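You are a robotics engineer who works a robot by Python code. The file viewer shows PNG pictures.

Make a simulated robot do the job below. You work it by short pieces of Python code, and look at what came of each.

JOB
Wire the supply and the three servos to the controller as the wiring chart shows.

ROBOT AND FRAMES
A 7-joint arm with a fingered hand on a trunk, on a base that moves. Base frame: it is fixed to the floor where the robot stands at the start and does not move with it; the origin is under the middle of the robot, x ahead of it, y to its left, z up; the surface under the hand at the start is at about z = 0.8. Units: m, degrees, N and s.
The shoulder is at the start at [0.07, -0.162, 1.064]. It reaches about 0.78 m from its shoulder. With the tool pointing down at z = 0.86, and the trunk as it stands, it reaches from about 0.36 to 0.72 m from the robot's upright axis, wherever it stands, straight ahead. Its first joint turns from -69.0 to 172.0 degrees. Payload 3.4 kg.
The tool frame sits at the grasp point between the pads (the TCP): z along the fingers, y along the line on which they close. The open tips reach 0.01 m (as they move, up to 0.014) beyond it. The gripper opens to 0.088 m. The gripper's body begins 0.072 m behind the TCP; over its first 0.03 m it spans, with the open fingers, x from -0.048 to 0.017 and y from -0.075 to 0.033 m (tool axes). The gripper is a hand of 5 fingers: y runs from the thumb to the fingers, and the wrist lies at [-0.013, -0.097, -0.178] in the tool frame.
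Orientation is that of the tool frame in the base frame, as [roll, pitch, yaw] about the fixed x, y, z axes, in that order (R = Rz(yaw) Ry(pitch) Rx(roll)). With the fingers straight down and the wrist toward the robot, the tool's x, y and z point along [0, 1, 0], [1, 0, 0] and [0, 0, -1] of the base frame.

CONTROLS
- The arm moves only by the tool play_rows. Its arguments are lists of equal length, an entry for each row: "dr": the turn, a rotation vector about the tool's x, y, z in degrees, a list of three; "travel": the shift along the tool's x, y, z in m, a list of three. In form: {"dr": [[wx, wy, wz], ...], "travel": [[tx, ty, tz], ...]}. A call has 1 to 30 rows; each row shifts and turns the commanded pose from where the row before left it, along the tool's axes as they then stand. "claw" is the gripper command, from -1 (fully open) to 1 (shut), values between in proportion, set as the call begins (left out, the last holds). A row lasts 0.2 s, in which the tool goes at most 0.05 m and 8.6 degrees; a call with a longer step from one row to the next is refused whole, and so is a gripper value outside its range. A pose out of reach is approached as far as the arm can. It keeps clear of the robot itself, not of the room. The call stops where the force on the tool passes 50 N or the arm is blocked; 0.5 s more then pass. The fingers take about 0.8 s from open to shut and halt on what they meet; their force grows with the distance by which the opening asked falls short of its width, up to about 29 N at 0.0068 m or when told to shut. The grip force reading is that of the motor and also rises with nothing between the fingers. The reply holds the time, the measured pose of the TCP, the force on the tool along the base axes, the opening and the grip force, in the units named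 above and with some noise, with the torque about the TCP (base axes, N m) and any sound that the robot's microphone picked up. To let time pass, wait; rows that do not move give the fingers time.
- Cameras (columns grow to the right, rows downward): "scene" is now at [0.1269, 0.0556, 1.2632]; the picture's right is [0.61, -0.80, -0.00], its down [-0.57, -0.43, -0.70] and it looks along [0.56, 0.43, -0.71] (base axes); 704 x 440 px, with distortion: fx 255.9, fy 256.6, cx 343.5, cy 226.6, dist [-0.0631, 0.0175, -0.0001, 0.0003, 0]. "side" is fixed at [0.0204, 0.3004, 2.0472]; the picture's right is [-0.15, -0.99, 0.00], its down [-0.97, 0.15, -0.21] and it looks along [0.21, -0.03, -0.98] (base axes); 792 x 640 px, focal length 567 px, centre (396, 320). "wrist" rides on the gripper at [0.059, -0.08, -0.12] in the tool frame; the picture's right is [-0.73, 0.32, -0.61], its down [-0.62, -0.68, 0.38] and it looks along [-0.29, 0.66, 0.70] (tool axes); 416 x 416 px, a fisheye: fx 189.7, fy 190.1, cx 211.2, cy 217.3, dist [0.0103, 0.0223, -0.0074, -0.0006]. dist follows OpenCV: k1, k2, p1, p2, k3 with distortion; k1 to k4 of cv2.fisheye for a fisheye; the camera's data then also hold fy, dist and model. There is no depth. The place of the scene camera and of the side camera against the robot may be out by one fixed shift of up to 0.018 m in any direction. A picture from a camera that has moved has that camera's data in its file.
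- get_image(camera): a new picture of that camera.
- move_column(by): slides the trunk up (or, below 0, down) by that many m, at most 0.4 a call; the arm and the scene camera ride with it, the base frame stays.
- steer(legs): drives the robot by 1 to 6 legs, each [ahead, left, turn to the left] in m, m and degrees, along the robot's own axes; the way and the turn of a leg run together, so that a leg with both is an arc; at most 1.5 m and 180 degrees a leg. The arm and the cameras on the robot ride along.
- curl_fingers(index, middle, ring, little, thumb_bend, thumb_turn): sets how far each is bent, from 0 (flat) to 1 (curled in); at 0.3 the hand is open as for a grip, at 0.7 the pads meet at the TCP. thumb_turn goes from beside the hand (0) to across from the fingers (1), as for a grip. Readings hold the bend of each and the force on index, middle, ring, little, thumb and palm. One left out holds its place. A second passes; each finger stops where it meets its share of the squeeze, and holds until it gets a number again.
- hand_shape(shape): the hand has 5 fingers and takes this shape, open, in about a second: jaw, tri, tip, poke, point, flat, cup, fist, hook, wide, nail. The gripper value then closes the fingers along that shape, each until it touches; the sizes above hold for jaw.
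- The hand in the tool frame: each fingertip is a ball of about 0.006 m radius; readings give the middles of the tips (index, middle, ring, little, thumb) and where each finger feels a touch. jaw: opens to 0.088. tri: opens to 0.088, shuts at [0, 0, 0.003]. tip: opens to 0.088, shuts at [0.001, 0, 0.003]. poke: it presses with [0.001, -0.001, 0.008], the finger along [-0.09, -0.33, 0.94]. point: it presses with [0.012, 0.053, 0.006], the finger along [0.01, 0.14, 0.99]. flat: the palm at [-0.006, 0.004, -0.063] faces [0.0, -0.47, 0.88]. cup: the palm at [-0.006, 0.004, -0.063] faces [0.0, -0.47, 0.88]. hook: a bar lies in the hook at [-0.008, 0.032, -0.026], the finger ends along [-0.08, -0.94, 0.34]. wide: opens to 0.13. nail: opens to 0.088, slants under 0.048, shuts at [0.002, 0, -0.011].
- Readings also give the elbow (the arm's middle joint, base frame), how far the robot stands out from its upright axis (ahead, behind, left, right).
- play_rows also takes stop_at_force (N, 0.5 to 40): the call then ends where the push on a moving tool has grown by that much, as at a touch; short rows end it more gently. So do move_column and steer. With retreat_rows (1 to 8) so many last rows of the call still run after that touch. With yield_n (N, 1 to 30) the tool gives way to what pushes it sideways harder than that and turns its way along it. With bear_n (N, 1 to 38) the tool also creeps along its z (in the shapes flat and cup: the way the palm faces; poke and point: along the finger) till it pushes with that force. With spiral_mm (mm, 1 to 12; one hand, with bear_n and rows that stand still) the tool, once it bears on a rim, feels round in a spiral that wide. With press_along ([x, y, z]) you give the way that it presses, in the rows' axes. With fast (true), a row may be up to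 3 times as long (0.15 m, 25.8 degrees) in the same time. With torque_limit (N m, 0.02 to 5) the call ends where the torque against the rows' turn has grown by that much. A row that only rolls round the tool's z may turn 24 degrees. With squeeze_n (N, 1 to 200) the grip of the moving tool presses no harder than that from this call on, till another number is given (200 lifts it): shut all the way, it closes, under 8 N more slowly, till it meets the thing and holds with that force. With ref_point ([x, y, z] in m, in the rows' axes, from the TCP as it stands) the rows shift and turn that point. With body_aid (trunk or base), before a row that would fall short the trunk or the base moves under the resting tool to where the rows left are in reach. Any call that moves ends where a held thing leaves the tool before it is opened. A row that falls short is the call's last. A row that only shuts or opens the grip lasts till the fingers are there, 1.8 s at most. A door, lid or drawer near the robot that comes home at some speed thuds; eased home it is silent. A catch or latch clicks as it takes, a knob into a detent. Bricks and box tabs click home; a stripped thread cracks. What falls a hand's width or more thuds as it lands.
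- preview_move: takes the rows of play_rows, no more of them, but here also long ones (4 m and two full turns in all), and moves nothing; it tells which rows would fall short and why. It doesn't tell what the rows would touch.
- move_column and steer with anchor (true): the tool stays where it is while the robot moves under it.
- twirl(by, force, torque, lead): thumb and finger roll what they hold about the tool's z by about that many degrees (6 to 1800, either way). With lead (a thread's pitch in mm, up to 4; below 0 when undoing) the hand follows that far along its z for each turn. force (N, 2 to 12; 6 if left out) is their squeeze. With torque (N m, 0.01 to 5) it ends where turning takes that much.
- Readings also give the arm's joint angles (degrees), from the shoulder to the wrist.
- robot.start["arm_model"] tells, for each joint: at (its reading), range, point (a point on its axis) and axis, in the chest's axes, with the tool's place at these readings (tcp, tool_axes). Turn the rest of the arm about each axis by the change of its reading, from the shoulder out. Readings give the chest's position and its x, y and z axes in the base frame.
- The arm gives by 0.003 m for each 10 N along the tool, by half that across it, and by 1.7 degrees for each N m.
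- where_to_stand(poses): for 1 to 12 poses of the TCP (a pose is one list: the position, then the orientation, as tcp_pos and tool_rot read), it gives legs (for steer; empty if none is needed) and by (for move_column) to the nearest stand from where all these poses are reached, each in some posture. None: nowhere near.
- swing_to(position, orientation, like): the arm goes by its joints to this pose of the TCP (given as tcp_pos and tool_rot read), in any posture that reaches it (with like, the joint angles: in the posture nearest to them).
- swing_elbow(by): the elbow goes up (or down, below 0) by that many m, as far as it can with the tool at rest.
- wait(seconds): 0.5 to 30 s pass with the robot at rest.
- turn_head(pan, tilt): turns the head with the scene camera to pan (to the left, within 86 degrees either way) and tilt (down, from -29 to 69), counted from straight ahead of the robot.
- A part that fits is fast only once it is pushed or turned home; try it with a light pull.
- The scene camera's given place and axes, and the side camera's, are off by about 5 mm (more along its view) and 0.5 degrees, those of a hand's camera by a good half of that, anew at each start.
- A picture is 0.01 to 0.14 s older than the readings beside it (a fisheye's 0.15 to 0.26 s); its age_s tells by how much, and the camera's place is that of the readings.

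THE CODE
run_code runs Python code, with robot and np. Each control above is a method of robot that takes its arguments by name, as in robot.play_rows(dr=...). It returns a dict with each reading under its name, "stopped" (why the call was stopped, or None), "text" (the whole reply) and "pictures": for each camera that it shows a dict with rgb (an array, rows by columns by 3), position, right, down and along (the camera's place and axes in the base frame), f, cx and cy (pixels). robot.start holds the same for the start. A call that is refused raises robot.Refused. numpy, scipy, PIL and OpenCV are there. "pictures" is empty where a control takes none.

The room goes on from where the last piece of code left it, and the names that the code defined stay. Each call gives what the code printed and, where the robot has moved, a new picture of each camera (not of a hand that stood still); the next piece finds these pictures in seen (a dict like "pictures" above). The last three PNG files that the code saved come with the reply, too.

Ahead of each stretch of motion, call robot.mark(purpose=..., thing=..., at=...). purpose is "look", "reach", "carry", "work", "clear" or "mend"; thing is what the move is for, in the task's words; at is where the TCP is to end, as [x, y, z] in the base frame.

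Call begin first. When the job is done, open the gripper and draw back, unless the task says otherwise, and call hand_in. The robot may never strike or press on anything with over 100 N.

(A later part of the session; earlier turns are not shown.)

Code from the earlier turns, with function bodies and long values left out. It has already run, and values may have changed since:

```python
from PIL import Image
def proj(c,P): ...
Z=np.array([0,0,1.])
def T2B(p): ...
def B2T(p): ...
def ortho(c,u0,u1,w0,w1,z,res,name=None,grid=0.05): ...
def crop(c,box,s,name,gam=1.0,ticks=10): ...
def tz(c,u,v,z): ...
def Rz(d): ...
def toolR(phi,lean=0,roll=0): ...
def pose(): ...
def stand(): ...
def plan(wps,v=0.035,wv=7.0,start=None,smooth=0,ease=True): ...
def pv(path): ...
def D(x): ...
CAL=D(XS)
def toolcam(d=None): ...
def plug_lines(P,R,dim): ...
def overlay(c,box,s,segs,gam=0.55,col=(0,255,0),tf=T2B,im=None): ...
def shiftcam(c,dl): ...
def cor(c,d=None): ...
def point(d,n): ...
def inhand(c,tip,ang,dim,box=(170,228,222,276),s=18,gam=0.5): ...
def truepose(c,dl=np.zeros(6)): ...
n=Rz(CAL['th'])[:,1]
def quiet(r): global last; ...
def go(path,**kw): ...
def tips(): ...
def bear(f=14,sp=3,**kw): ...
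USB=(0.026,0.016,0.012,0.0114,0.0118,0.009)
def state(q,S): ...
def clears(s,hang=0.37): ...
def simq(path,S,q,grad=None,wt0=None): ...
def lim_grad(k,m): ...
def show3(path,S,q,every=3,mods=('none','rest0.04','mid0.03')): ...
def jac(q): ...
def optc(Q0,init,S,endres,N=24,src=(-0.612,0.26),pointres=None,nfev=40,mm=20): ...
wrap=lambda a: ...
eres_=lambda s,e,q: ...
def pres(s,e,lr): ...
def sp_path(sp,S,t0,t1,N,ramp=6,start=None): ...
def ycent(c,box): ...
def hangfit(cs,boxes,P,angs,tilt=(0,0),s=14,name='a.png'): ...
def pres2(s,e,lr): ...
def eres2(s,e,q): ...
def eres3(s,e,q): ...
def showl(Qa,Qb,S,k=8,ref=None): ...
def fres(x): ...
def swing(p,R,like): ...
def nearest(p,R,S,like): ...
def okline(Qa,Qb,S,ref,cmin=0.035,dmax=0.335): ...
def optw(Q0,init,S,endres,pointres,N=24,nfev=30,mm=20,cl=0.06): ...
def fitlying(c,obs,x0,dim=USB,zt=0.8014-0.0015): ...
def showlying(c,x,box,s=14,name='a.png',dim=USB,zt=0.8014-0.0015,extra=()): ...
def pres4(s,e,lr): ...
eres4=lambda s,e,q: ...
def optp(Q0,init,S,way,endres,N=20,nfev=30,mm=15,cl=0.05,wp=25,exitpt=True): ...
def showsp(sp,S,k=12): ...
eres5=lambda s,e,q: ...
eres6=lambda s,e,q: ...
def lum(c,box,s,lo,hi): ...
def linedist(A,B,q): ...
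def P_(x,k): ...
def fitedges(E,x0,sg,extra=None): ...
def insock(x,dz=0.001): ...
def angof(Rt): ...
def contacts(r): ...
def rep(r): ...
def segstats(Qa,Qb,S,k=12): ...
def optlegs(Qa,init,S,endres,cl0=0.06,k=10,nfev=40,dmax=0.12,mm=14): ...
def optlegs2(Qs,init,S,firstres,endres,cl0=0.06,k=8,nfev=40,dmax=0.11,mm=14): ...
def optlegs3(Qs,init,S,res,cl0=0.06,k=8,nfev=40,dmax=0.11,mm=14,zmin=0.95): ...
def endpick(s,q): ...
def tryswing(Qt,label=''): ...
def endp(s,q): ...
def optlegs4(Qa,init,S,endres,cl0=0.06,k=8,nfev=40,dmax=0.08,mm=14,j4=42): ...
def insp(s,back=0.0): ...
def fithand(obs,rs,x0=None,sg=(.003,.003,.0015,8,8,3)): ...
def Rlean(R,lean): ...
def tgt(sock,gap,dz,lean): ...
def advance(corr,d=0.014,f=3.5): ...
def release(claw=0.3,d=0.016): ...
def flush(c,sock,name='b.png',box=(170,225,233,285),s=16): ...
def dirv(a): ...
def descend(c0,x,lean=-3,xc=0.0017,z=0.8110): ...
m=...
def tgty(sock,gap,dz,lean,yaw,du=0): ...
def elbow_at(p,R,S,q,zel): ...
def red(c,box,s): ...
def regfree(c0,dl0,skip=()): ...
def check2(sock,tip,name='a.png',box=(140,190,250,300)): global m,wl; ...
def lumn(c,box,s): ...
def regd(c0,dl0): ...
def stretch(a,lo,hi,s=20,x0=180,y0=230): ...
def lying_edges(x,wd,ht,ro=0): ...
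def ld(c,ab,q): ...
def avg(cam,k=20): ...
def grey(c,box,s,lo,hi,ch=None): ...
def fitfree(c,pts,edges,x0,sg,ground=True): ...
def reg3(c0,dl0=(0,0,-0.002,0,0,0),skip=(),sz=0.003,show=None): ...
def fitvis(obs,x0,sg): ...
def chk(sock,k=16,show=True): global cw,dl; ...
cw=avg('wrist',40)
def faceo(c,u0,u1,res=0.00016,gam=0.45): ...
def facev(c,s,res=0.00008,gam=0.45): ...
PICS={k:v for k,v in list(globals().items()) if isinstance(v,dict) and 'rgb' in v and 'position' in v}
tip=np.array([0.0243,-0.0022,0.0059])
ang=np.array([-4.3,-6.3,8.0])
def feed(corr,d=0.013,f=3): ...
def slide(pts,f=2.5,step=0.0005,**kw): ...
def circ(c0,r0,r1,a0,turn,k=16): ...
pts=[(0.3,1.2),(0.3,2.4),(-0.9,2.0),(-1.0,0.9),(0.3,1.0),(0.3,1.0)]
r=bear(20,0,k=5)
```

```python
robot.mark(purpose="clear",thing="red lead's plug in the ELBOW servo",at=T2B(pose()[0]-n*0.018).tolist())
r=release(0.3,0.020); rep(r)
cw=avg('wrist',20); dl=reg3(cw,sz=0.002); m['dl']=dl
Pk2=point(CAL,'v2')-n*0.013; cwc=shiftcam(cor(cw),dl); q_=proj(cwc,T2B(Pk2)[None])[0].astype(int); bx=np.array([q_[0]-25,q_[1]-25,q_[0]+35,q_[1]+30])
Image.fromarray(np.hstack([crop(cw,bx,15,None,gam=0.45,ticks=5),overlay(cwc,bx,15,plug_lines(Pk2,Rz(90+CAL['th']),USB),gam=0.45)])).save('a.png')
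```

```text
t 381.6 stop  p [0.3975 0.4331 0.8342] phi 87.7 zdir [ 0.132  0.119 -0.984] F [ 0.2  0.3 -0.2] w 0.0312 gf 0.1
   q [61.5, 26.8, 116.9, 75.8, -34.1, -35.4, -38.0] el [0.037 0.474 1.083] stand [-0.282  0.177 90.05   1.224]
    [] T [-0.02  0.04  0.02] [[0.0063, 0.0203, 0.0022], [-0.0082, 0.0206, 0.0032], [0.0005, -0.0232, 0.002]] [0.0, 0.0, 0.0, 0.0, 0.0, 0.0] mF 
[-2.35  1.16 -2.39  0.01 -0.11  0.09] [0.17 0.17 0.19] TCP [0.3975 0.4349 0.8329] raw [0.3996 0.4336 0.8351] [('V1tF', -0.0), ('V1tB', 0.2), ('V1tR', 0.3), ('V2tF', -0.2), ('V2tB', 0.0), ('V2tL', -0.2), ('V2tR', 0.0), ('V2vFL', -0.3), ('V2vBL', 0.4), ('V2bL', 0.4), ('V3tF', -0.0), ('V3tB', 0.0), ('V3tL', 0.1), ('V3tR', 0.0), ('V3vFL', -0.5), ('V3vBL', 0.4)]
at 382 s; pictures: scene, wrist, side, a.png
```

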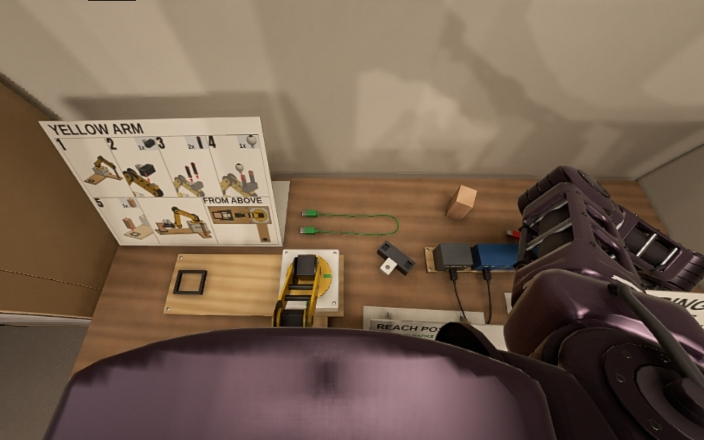

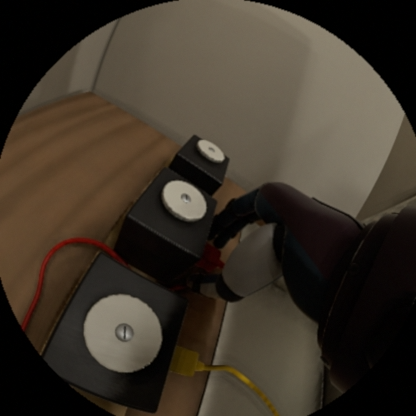

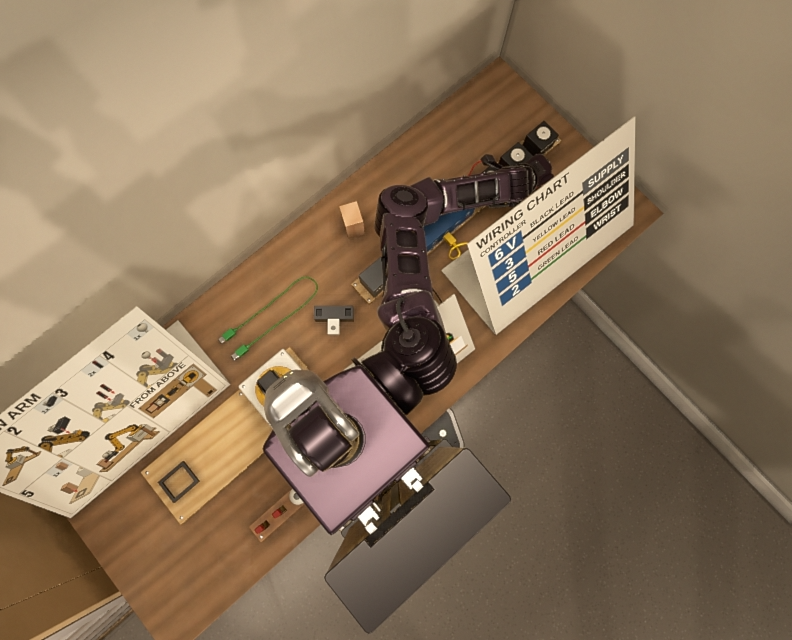

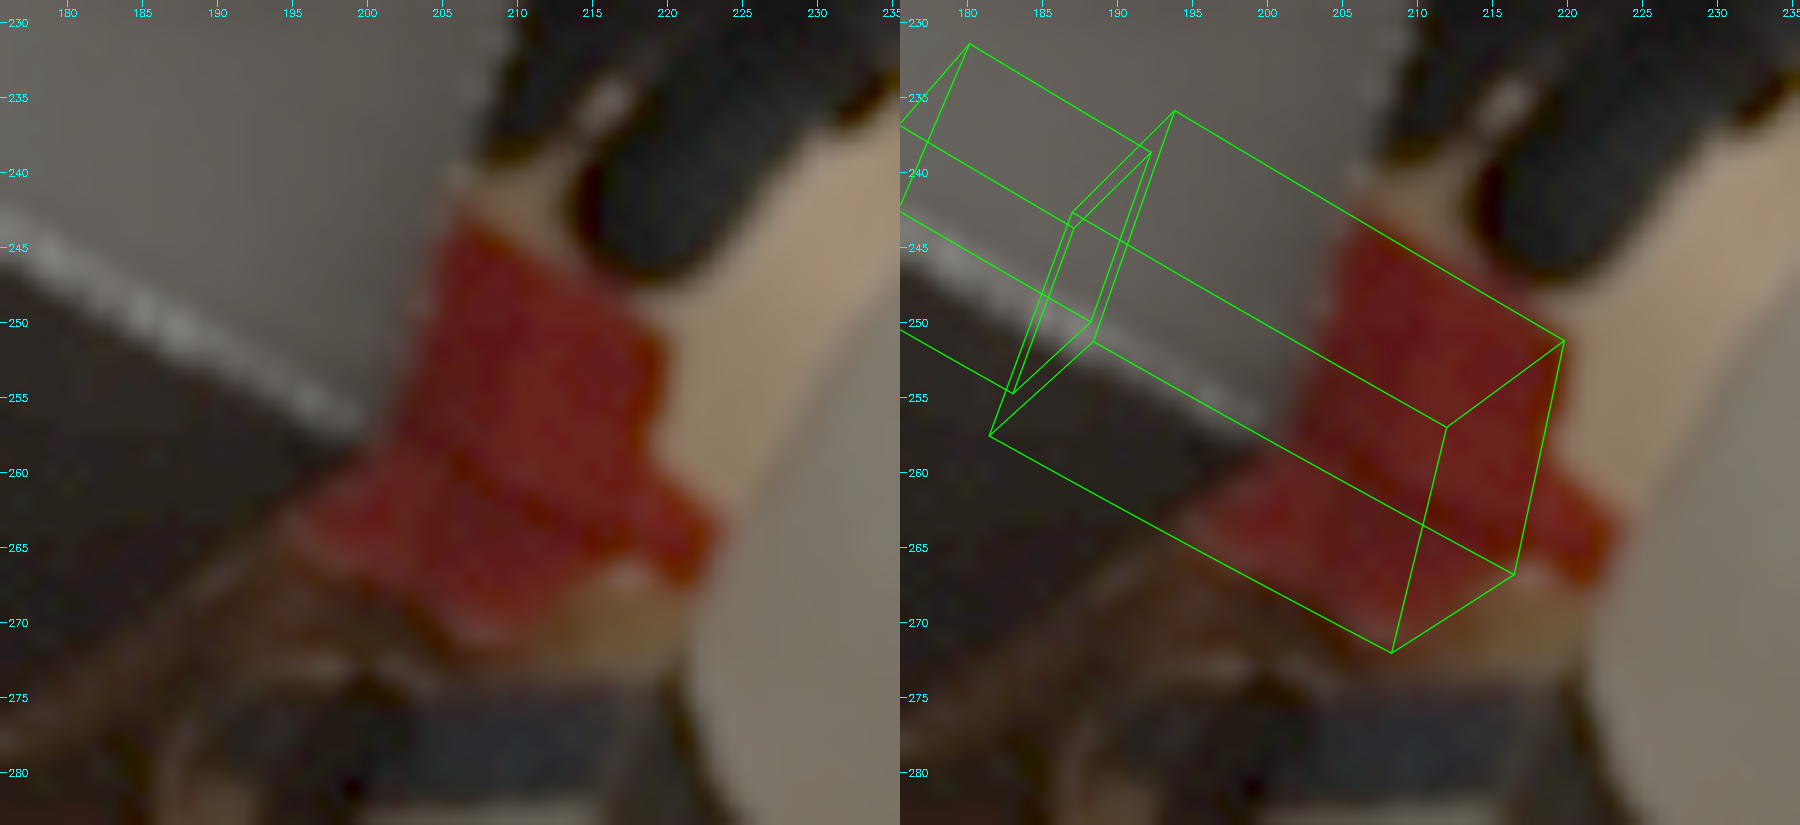

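```python
cs=avg('scene',20); cd=avg('side',12)
crop(cs,(495,218,545,252),28,'a.png',gam=0.7,ticks=5)
csc=cor(cs)
Image.fromarray(np.vstack([ortho(csc,0.05,0.45,0.42,0.68,0.808,0.0004),ortho(cwc,0.05,0.45,0.42,0.68,0.804,0.0004)])).save('b.png')
```

```text
at 382 s; pictures: a.png, b.png
```

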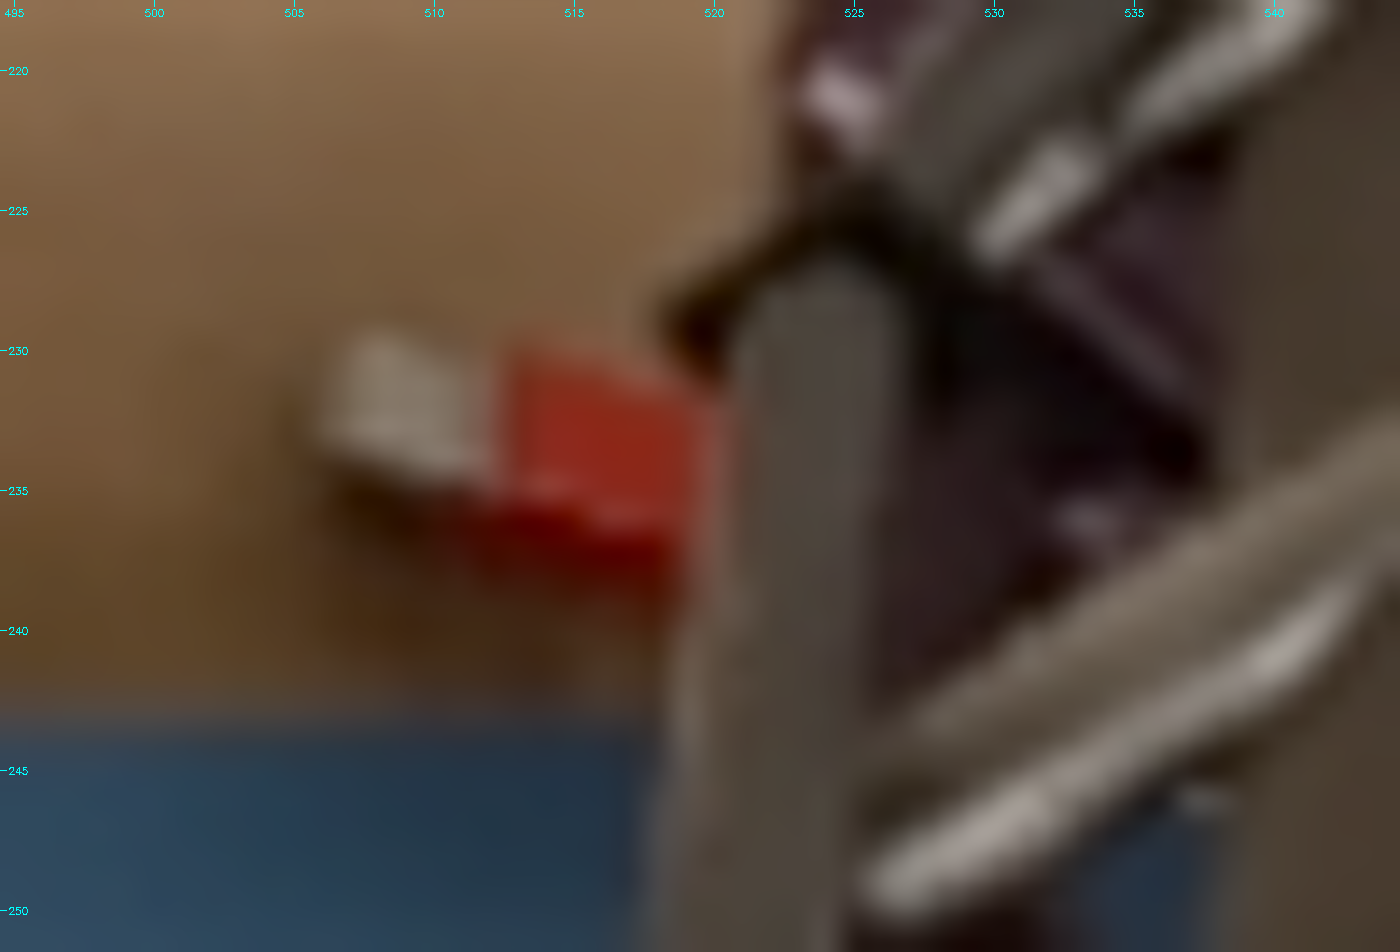

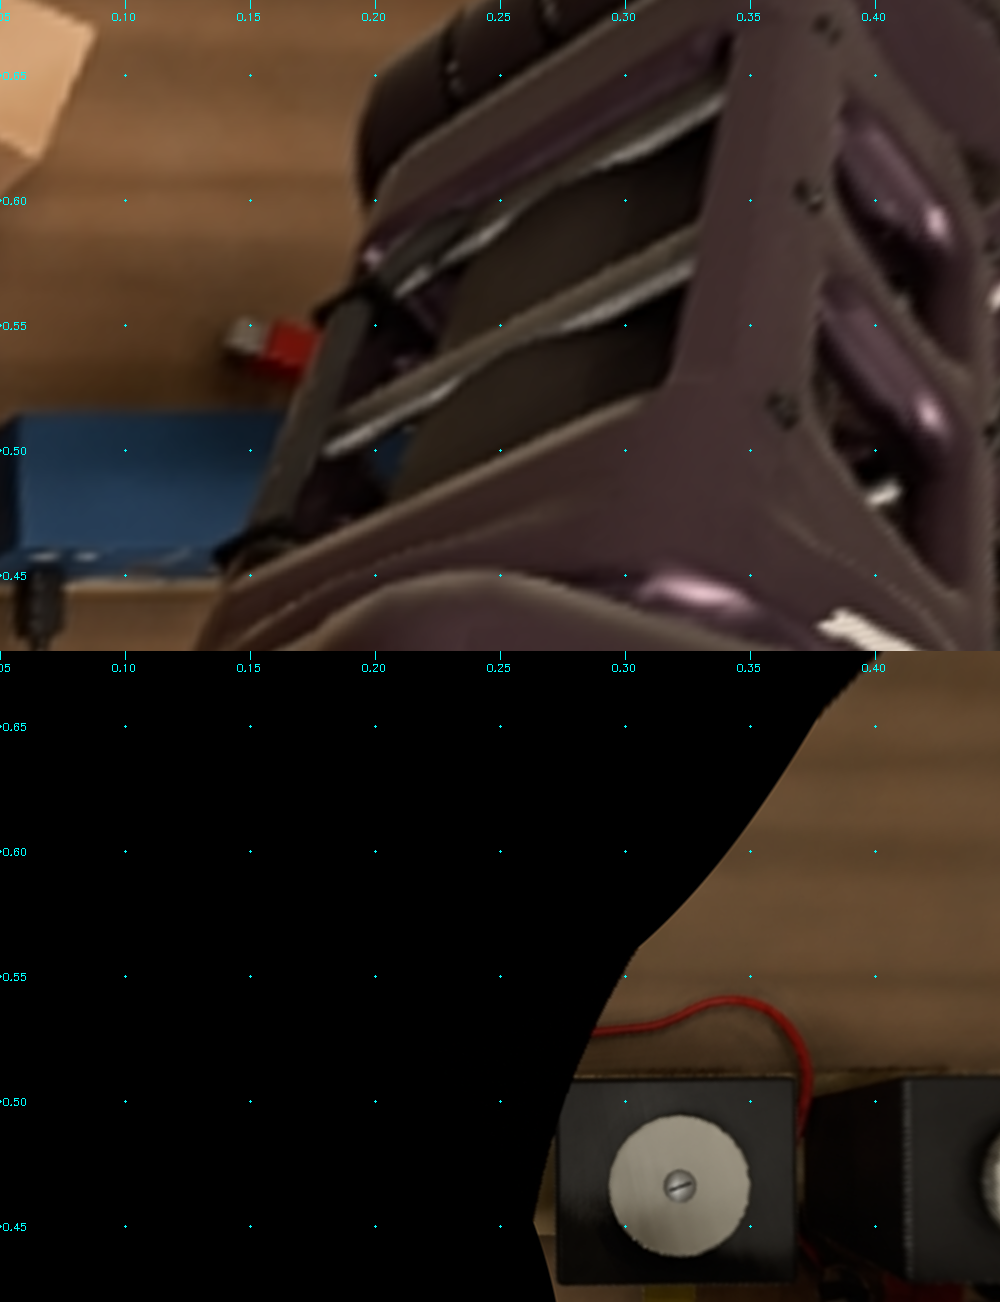

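```python
print(tz(csc,507,231.3,0.812),tz(csc,512.5,232.7,0.8134),tz(csc,512.7,229.7,0.8134),tz(csc,511.8,235.5,0.8134),tz(csc,519,231.5,0.8134),tz(csc,518.5,237,0.8134))
p,R=pose(); S=stand(); q=np.array(last['joint angles'])
pre=np.array([0.166,0.546,0.852]); Rpre=toolR(168,-3,4)
wps=[(p+[0,-0.002,0.035],toolR(88,-2,-4)),(np.array([0.385,0.445,0.905]),toolR(95,0)),(np.array([0.27,0.515,0.915]),toolR(140,0)),(np.array([0.175,0.546,0.895]),toolR(166,-3,4)),(pre,Rpre)]
path=plan(wps,v=0.028,wv=7,smooth=8); print(len(path))
ends=show3(path,S,q,2,('none',))
ends=show3(path+plan([(pre-Z*0.041,Rpre)],start=path[-1])[1:],S,q,0)
pv(path) 
```

```text
[0.1407 0.5463 0.812 ] [0.1533 0.542  0.8134] [0.156  0.5503 0.8134] [0.1494 0.5344 0.8134] [0.1714 0.5455 0.8134] [0.166  0.5305 0.8134]
17
none min room 0.022 self 0.156 lead 0.062 0.107 at [ 1 15  1  1] margin 0 at 13 err 0.000 end [  78.    9.  120.  101.  -40.  -80. -113.] [-0.05  0.54  1.15]
     0 [0.4  0.43 0.85] [ 64.  28. 116.  76. -40. -36. -37.] [0.04 0.48 1.1 ] [0.03  0.172 1.    1.   ]
     2 [0.39 0.44 0.9 ] [ 73.  28. 110.  81. -53. -45. -39.] [0.04 0.49 1.14] [0.025 0.179 0.076 0.107]
     4 [0.35 0.46 0.91] [ 73.  23. 107.  89. -45. -55. -54.] [0.02 0.51 1.14] [0.028 0.174 0.103 0.107]
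     6 [0.32 0.48 0.91] [ 73.  19. 106.  95. -39. -64. -67.] [0.   0.52 1.13] [0.029 0.167 0.139 0.107]
     8 [0.29 0.5  0.91] [ 72.  15. 104.  99. -35. -73. -78.] [-0.02  0.52  1.13] [0.033 0.162 0.162 0.107]
     10 [0.25 0.52 0.91] [ 74.  12. 106. 102. -35. -80. -89.] [-0.03  0.53  1.13] [0.039 0.158 0.156 0.108]
     12 [0.2  0.54 0.9 ] [  82.   10.  113.  104.  -43.  -80. -106.] [-0.04  0.54  1.17] [0.049 0.162 0.164 0.108]
     14 [0.17 0.55 0.86] [  80.    9.  118.  102.  -42.  -80. -113.] [-0.05  0.54  1.16] [0.057 0.158 1.    1.   ]
none min room 0.022 self 0.153 lead 0.062 0.107 at [ 1 17  1  1] margin 0 at 13 err 0.000 end [  73.   10.  124.   95.  -36.  -76. -114.] [-0.05  0.53  1.12]
rest0.04 min room 0.022 self 0.141 lead 0.062 0.107 at [ 1 17  1  1] margin 0 at 12 err 0.000 end [  67.    6.  116.   95.  -31.  -81. -106.] [-0.07  0.52  1.09]
mid0.03 min room 0.022 self 0.146 lead 0.062 0.107 at [ 1 17  1  1] margin 0 at 14 err 0.000 end [  70.    8.  119.   95.  -33.  -79. -109.] [-0.06  0.53  1.11]
every row is in reach
fingertips at the last pose, as now bent (base frame): [[0.568, 0.165, 0.847], [0.573, 0.152, 0.846], [0.556, 0.129, 0.898], [0.559, 0.12, 0.903], [0.529, 0.144, 0.849]]
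at 382 s; pictures: scene, wrist, side
```

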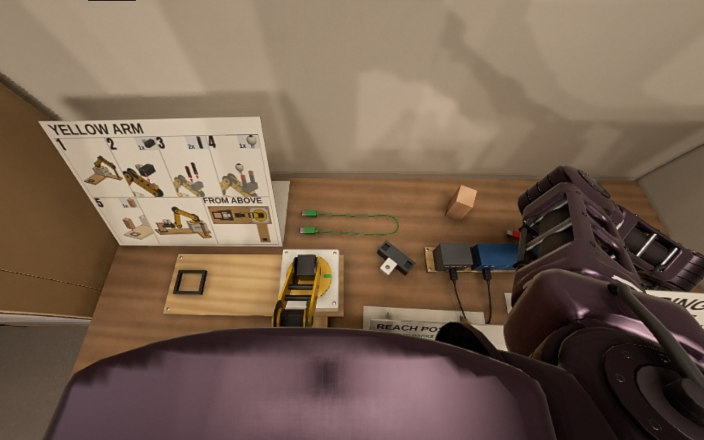

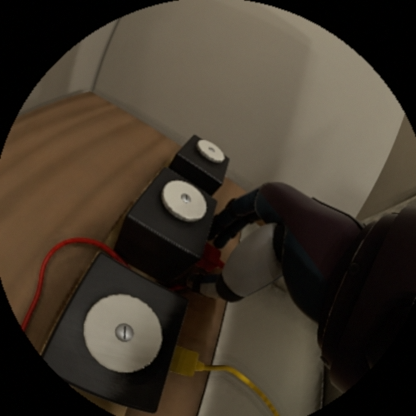

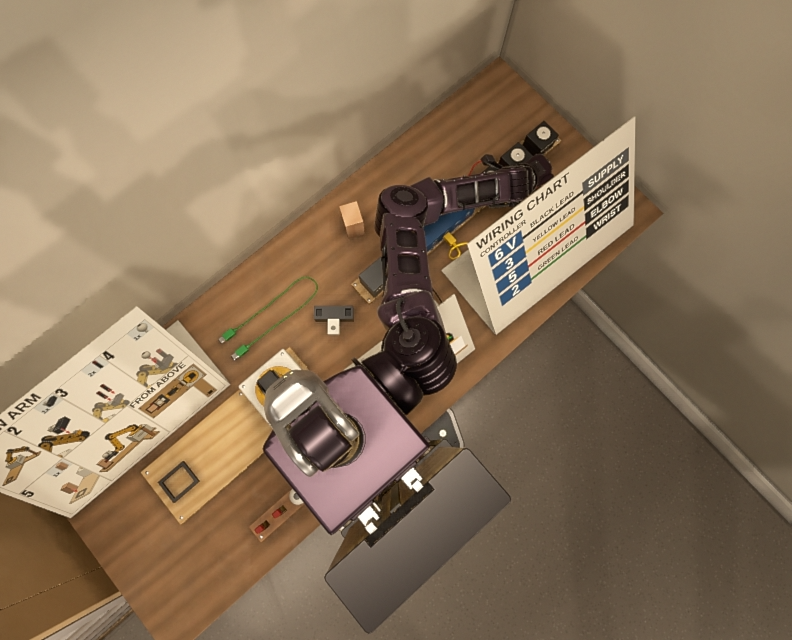

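```python
tc=toolcam(); tc['rgb']=cw['rgb']; bx=np.array((140,200,320,380)); im=crop(cw,bx,6,None,0.5)
ctr=np.array([0.1655,0.5385,0.8074])
for ro,col in ((0,(0,255,0)),(6,(255,255,0)),(12,(255,0,255))):
    Rg=toolR(164,-3,ro); pg=ctr-Rg@np.array([0.0017,0,0.0035])
    L=[(np.array([0.08,0.499,0.861]),np.array([0.2477,0.5005,0.861])),(np.array([0.08,0.51,0.811]),np.array([0.28,0.512,0.811]))]
    overlay(tc,bx,6,[((a-pg)@Rg,(b-pg)@Rg) for a,b in L],col=col,tf=lambda x:x,im=im)
    e_=np.array([[u_,0.4995,0.861] for u_ in (0.14,0.155,0.17,0.19)]); print(ro,((e_-pg)@Rg).round(3).tolist())
Image.fromarray(im).save('a.png')
for k in ('sc0','sc3','sc5','s6','s7','s8','sm','scA'):
    print(k,B2T(PICS[k]['position']).round(2))
```

```text
0 [[0.018, -0.045, -0.049], [0.004, -0.04, -0.05], [-0.011, -0.036, -0.051], [-0.03, -0.031, -0.052]]
6 [[0.018, -0.05, -0.044], [0.004, -0.046, -0.046], [-0.011, -0.042, -0.047], [-0.03, -0.036, -0.048]]
12 [[0.018, -0.055, -0.039], [0.003, -0.051, -0.041], [-0.011, -0.047, -0.042], [-0.03, -0.041, -0.044]]
sc0 [0.02 0.14 1.26]
sc3 [0.   0.3  1.49]
sc5 [0.   0.3  1.49]
s6 [-0.51  0.28  1.61]
s7 [-0.51  0.28  1.61]
s8 [-0.51  0.28  1.5 ]
sm [-0.51  0.28  1.5 ]
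scA [-0.51  0.28  1.52]
at 382 s; pictures: a.png
```

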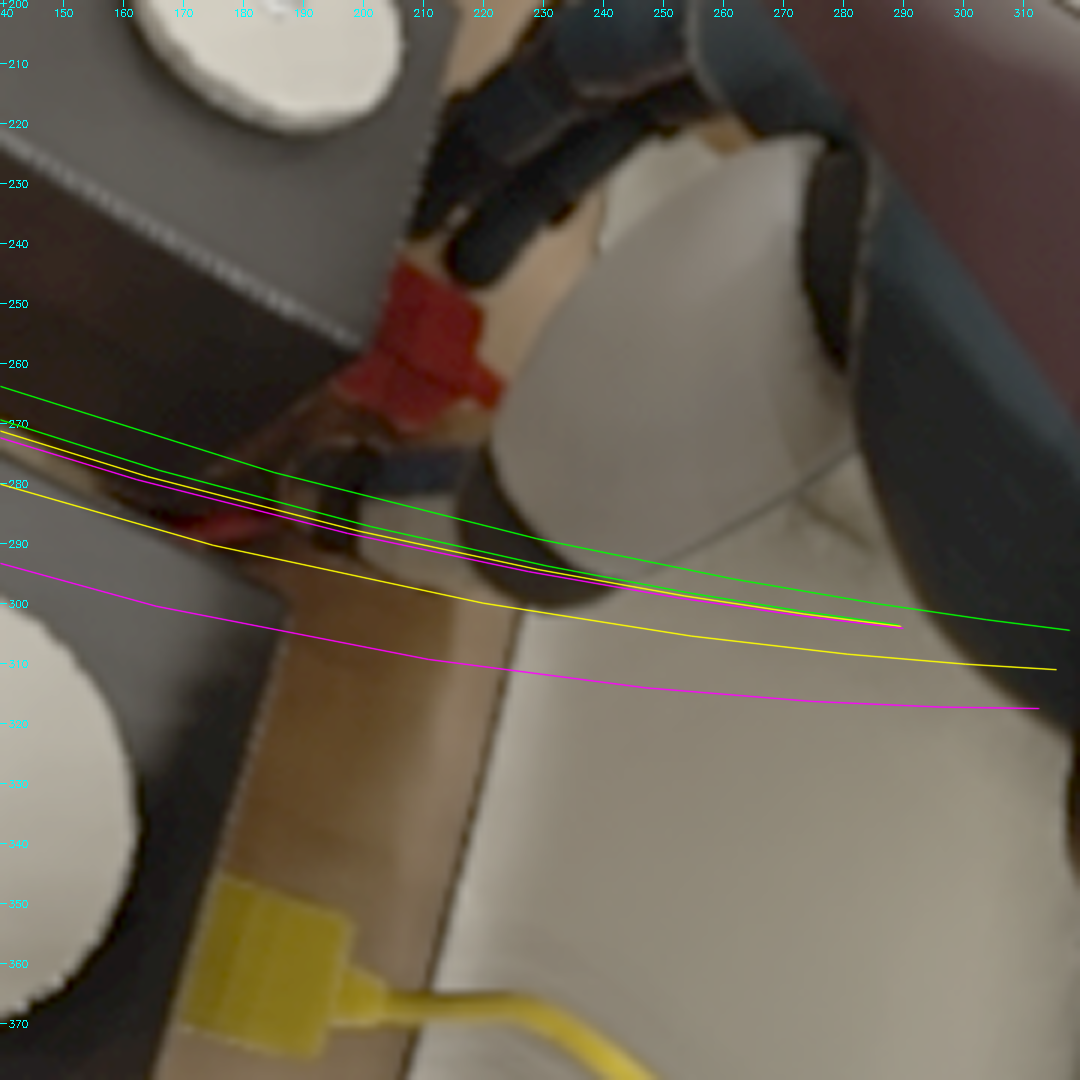

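```python
p,R=pose(); pre=np.array([0.166,0.543,0.850]); Rpre=toolR(164,-3,6)
wps=[(p+[0,-0.002,0.04],toolR(88,-2,-4)),(np.array([0.385,0.442,0.905]),toolR(95,0)),(np.array([0.27,0.515,0.912]),toolR(137,0,3)),(np.array([0.172,0.545,0.895]),toolR(162,-3,6)),(pre,Rpre)]
path=plan(wps,v=0.026,wv=7,smooth=7); print(len(path),[x[0].round(3).tolist() for x in path[:5]],[x[0].round(3).tolist() for x in path[-6:]])
show3(path,S,q,0,('none',))
robot.mark(purpose="reach",thing="red lead's other plug",at=T2B([0.166,0.539,0.812]).tolist())
r=go(path); rep(r)
cw=avg('wrist',16); dl=reg3(cw,sz=0.002,show=((0,100,416,416),4,'b.png')); crop(cw,(150,225,240,305),14,'a.png',gam=0.5,ticks=5)
```

```text
17 [[0.397, 0.433, 0.834], [0.397, 0.433, 0.847], [0.396, 0.433, 0.871], [0.389, 0.438, 0.894], [0.374, 0.449, 0.905]] [[0.239, 0.525, 0.907], [0.216, 0.532, 0.903], [0.192, 0.539, 0.899], [0.173, 0.544, 0.886], [0.168, 0.544, 0.862], [0.166, 0.543, 0.85]]
none min room 0.022 self 0.151 lead 0.060 0.107 at [ 1 15  1  1] margin 0 at 11 err 0.000 end [  76.    6.  117.  102.  -39.  -79. -106.] [-0.06  0.54  1.14]
t 385.3 stop  p [0.1656 0.5422 0.8474] phi 163.6 zdir [-0.078 -0.086 -0.993] F [0.6 0.1 0.2] w 0.0307 gf 0.1
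   q [86.5, 12.6, 127.1, 102.1, -45.5, -69.5, -117.7] el [-0.033  0.541  1.189] stand [-0.283  0.178 90.05   1.224]
    [] T [-0.01  0.02  0.  ] [[0.0072, 0.0212, 0.0034], [-0.0082, 0.0206, 0.0032], [-0.0002, -0.0222, 0.0016]] [0.0, 0.1, 0.1, 0.0, 0.1, 0.0] mF 
[ 0.16  0.17 -2.28 -0.01 -0.19 -0.4 ] [0.84 0.24 0.49] TCP [0.1674 0.5422 0.8467] raw [0.1665 0.5426 0.8487] [('CtF', -0.2), ('CtB', 0.1), ('CtR', -0.2), ('V1tF', -0.1), ('V1tL', 0.5), ('V1vFL', -0.3), ('V1vBL', 0.0)]
at 385 s; pictures: scene, wrist, side, b.png, a.png
```

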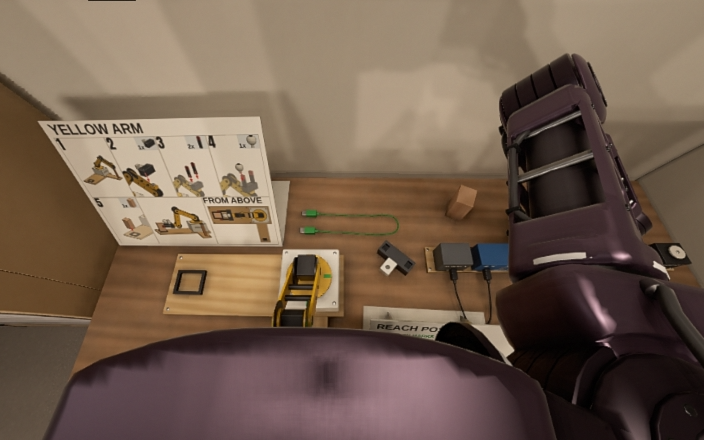

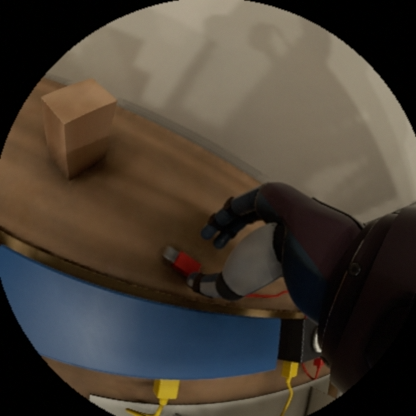

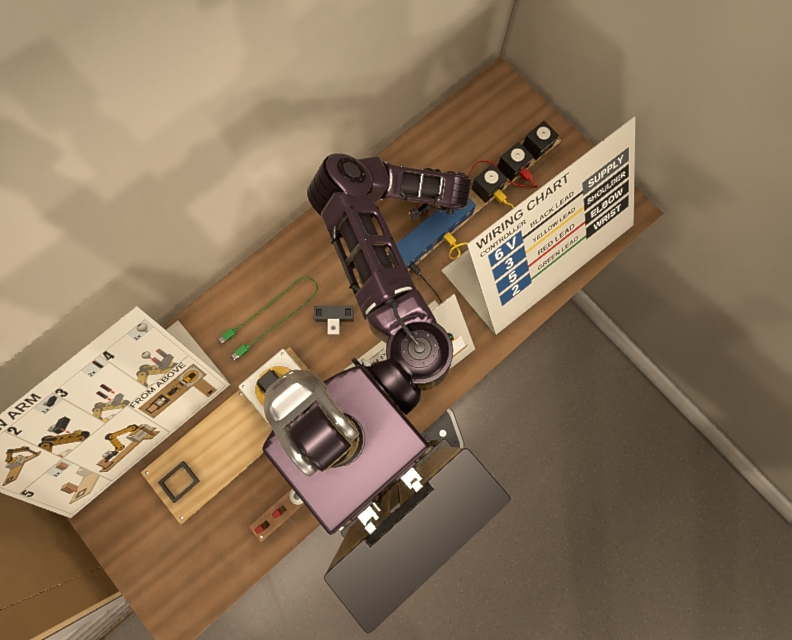

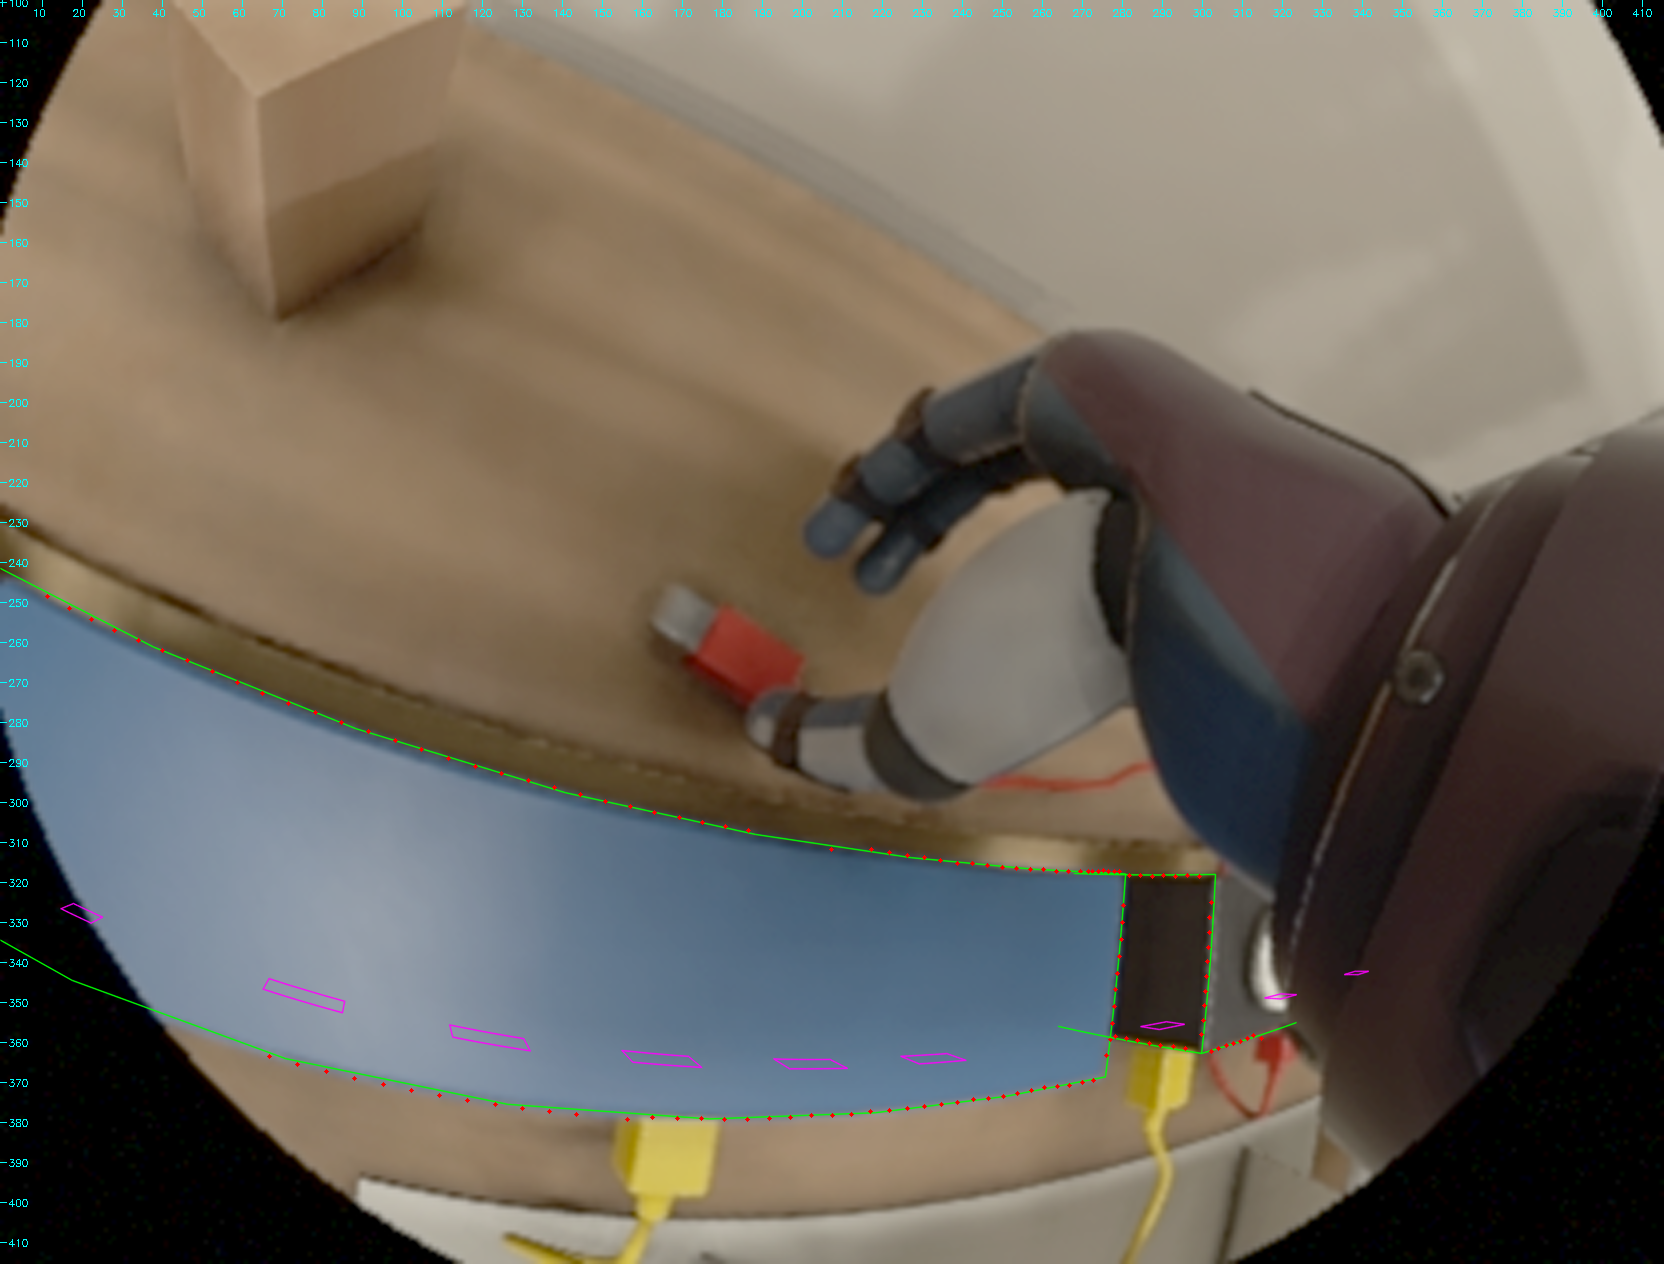

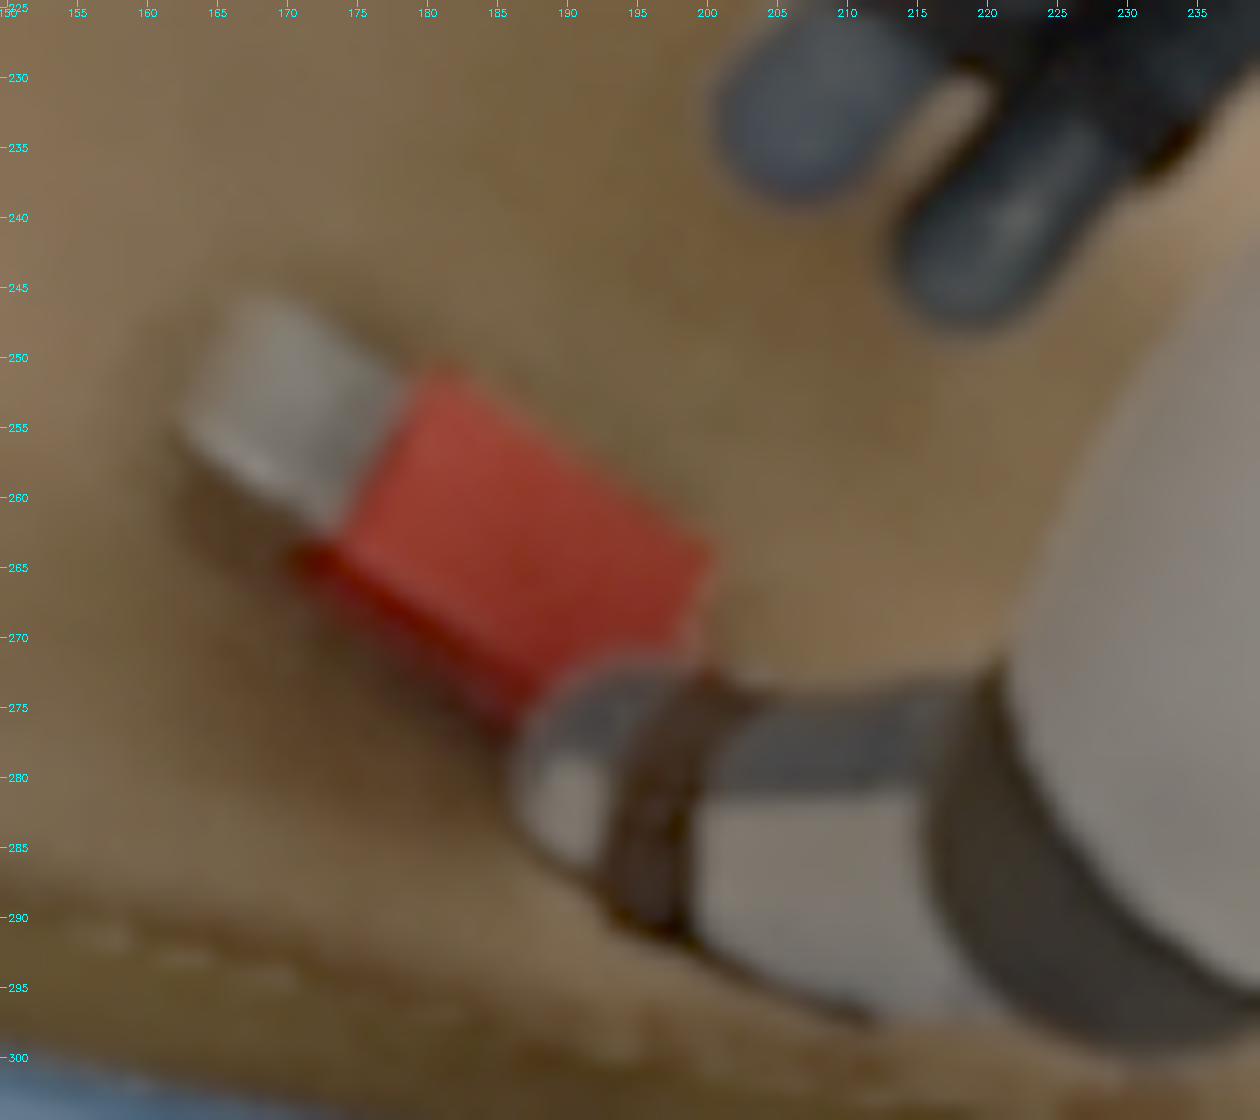

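```python
cwc=shiftcam(cor(cw),dl)
pts=[(('b',1,-1,1),(181,250.3)),(('b',1,1,1),(173.7,263.3)),(('b',-1,-1,1),(201,263.7)),(('t',1,-1,1),(168,244.7)),(('t',1,1,1),(162,254.7))]
x,Rp_=fitfree(cwc,pts,[(('b',-1,1,-1),('b',1,1,-1),(180,274)),(('b',-1,1,1),('b',1,1,1),(186,271))],np.array([0.166,0.54,0.8074,164,0,0]),np.array([.01,.01,.003,20,8,8]))
x2=fitlying(cwc,pts,[0.166,0.54,164],zt=0.8014)
Image.fromarray(overlay(cwc,np.array((150,235,215,290)),18,plug_lines(x[:3],Rp_,USB),gam=0.5)).save('a.png')
```

```text
[0.1663 0.5388 0.8086] [164.3  -0.6   7.6] +- [0.4 0.4 0.9 1.  2.4 2.6] cost 6.2 [-1.9 -1.3 -1.  -0.2  0.5  0.2  0.8  0.5  1.8  0.4 -0.2  0.6  0. ]
plug [  0.1667   0.5396 164.3198] res [-0.9 -0.9 -1.2  0.2  0.5  0.1  0.8  0.1  0.8  0.4]
at 385 s; pictures: a.png
```

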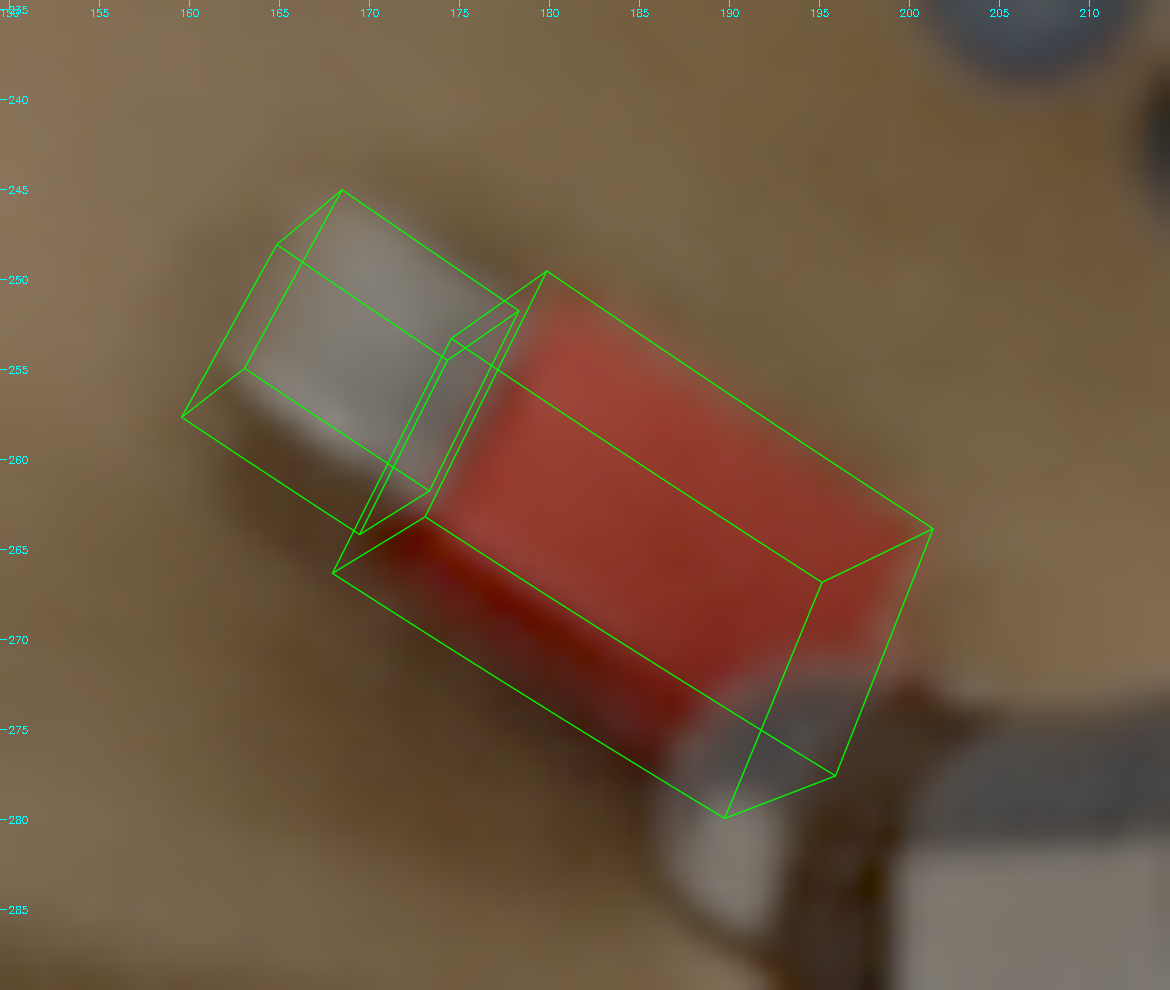

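```python
S=stand(); q=np.array(last['joint angles']); p,R=pose(); k5=point(CAL,'k5'); print(k5)
for ph in (90.5,):
  for lean in (0,-2,-3):
    for gap in (0.006,0.002):
        Rg=toolR(ph,lean,6); pg=k5-n*gap-Rg@np.array([0.026,0,0.0035])
        path=plan([(np.array([0.17,0.54,0.92]),toolR(160,0,6)),(np.array([0.26,0.45,0.97]),toolR(100,8,6)),(pg+Z*0.06,toolR(ph,8,6)),(pg,Rg)],v=0.025,wv=7,smooth=4)
        o=simq(path,S,q,None); s_e=state(o[-1][0],S); print(lean,gap,np.round(clears(s_e)[:2],3),o[-1][0].round(),s_e['el'].round(2),s_e['wr'].round(3), 'path min',min(clears(state(x_[0],S))[0] for x_ in o[:-1]).round(3))
```

```text
[0.2229 0.4499 0.8297]
0 0.006 [0.016 0.165] [ 82.  14. 130. 111. -33. -41. -67.] [-0.03  0.54  1.17] [0.146 0.405 1.02 ] path min 0.014
0 0.002 [0.02  0.164] [ 82.  14. 130. 110. -33. -40. -66.] [-0.03  0.54  1.17] [0.146 0.409 1.02 ] path min 0.017
-2 0.006 [0.011 0.165] [ 81.  14. 130. 111. -31. -43. -68.] [-0.03  0.54  1.16] [0.146 0.398 1.019] path min 0.01
-2 0.002 [0.015 0.165] [ 82.  14. 130. 111. -31. -42. -67.] [-0.03  0.54  1.16] [0.146 0.402 1.019] path min 0.013
-3 0.006 [0.009 0.165] [ 81.  15. 130. 112. -30. -44. -68.] [-0.02  0.53  1.16] [0.146 0.395 1.018] path min 0.008
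-3 0.002 [0.012 0.165] [ 81.  14. 130. 111. -30. -44. -67.] [-0.03  0.54  1.16] [0.146 0.399 1.018] path min 0.012
at 385 s; pictures: none, as the robot has not moved
```

```python
pt=truepose(cw,dl)[0]; p,R=pose(); Rg=toolR(x2[2],-2,6)
ptg=np.array([x2[0],x2[1]+0.0006,0.8074])-Rg@np.array([0.0019,0,0.003]); ptg[2]=0.8125; pg=ptg+(p-pt); print(ptg,pg)
path=plan([(pg+Z*0.012,Rg)],v=0.012,wv=4)+[(pg+Z*0.004,Rg),(pg,Rg)]
r=go(path,claw=0.45); rep(r)
cw=avg('wrist',10); dl=reg3(cw,sz=0.002); cwc=shiftcam(cor(cw),dl)
Image.fromarray(overlay(cwc,np.array((160,220,260,315)),11,plug_lines(np.array([x2[0],x2[1],0.8074]),Rz(x2[2]),USB),gam=0.5)).save('a.png')
pt,Rt=truepose(cw,dl); print('plug in tool',((np.array([x2[0],x2[1],0.8074])-pt)@Rt).round(4))
```

```text
[0.1687 0.54   0.8125] [0.167  0.5399 0.8132]
t 386.6 stop  p [0.1669 0.5413 0.8157] phi 164.2 zdir [-0.063 -0.089 -0.994] F [0.7 0.2 0.2] w 0.0236 gf 0.1
   q [81.5, 13.6, 130.3, 97.3, -41.5, -67.4, -119.2] el [-0.031  0.537  1.162] stand [-0.284  0.178 90.046  1.224]
    [] T [ 0.05  0.03 -0.02] [[0.0086, 0.0178, 0.0022], [-0.0067, 0.0183, 0.0029], [0.0001, -0.0192, 0.002]] [0.0, 0.0, 0.0, 0.0, 0.0, 0.0] mF 
[-3.39 -0.73  1.37 -0.    0.05 -0.24] [0.86 0.19 0.36] TCP [0.1654 0.541  0.8167] raw [0.1687 0.542  0.8154] [('CtF', 0.2), ('CtB', 0.1), ('CtR', -0.1), ('V1vFL', 0.3)]
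plug in tool [-0.002   0.      0.0093]
at 387 s; pictures: scene, wrist, side, a.png
```

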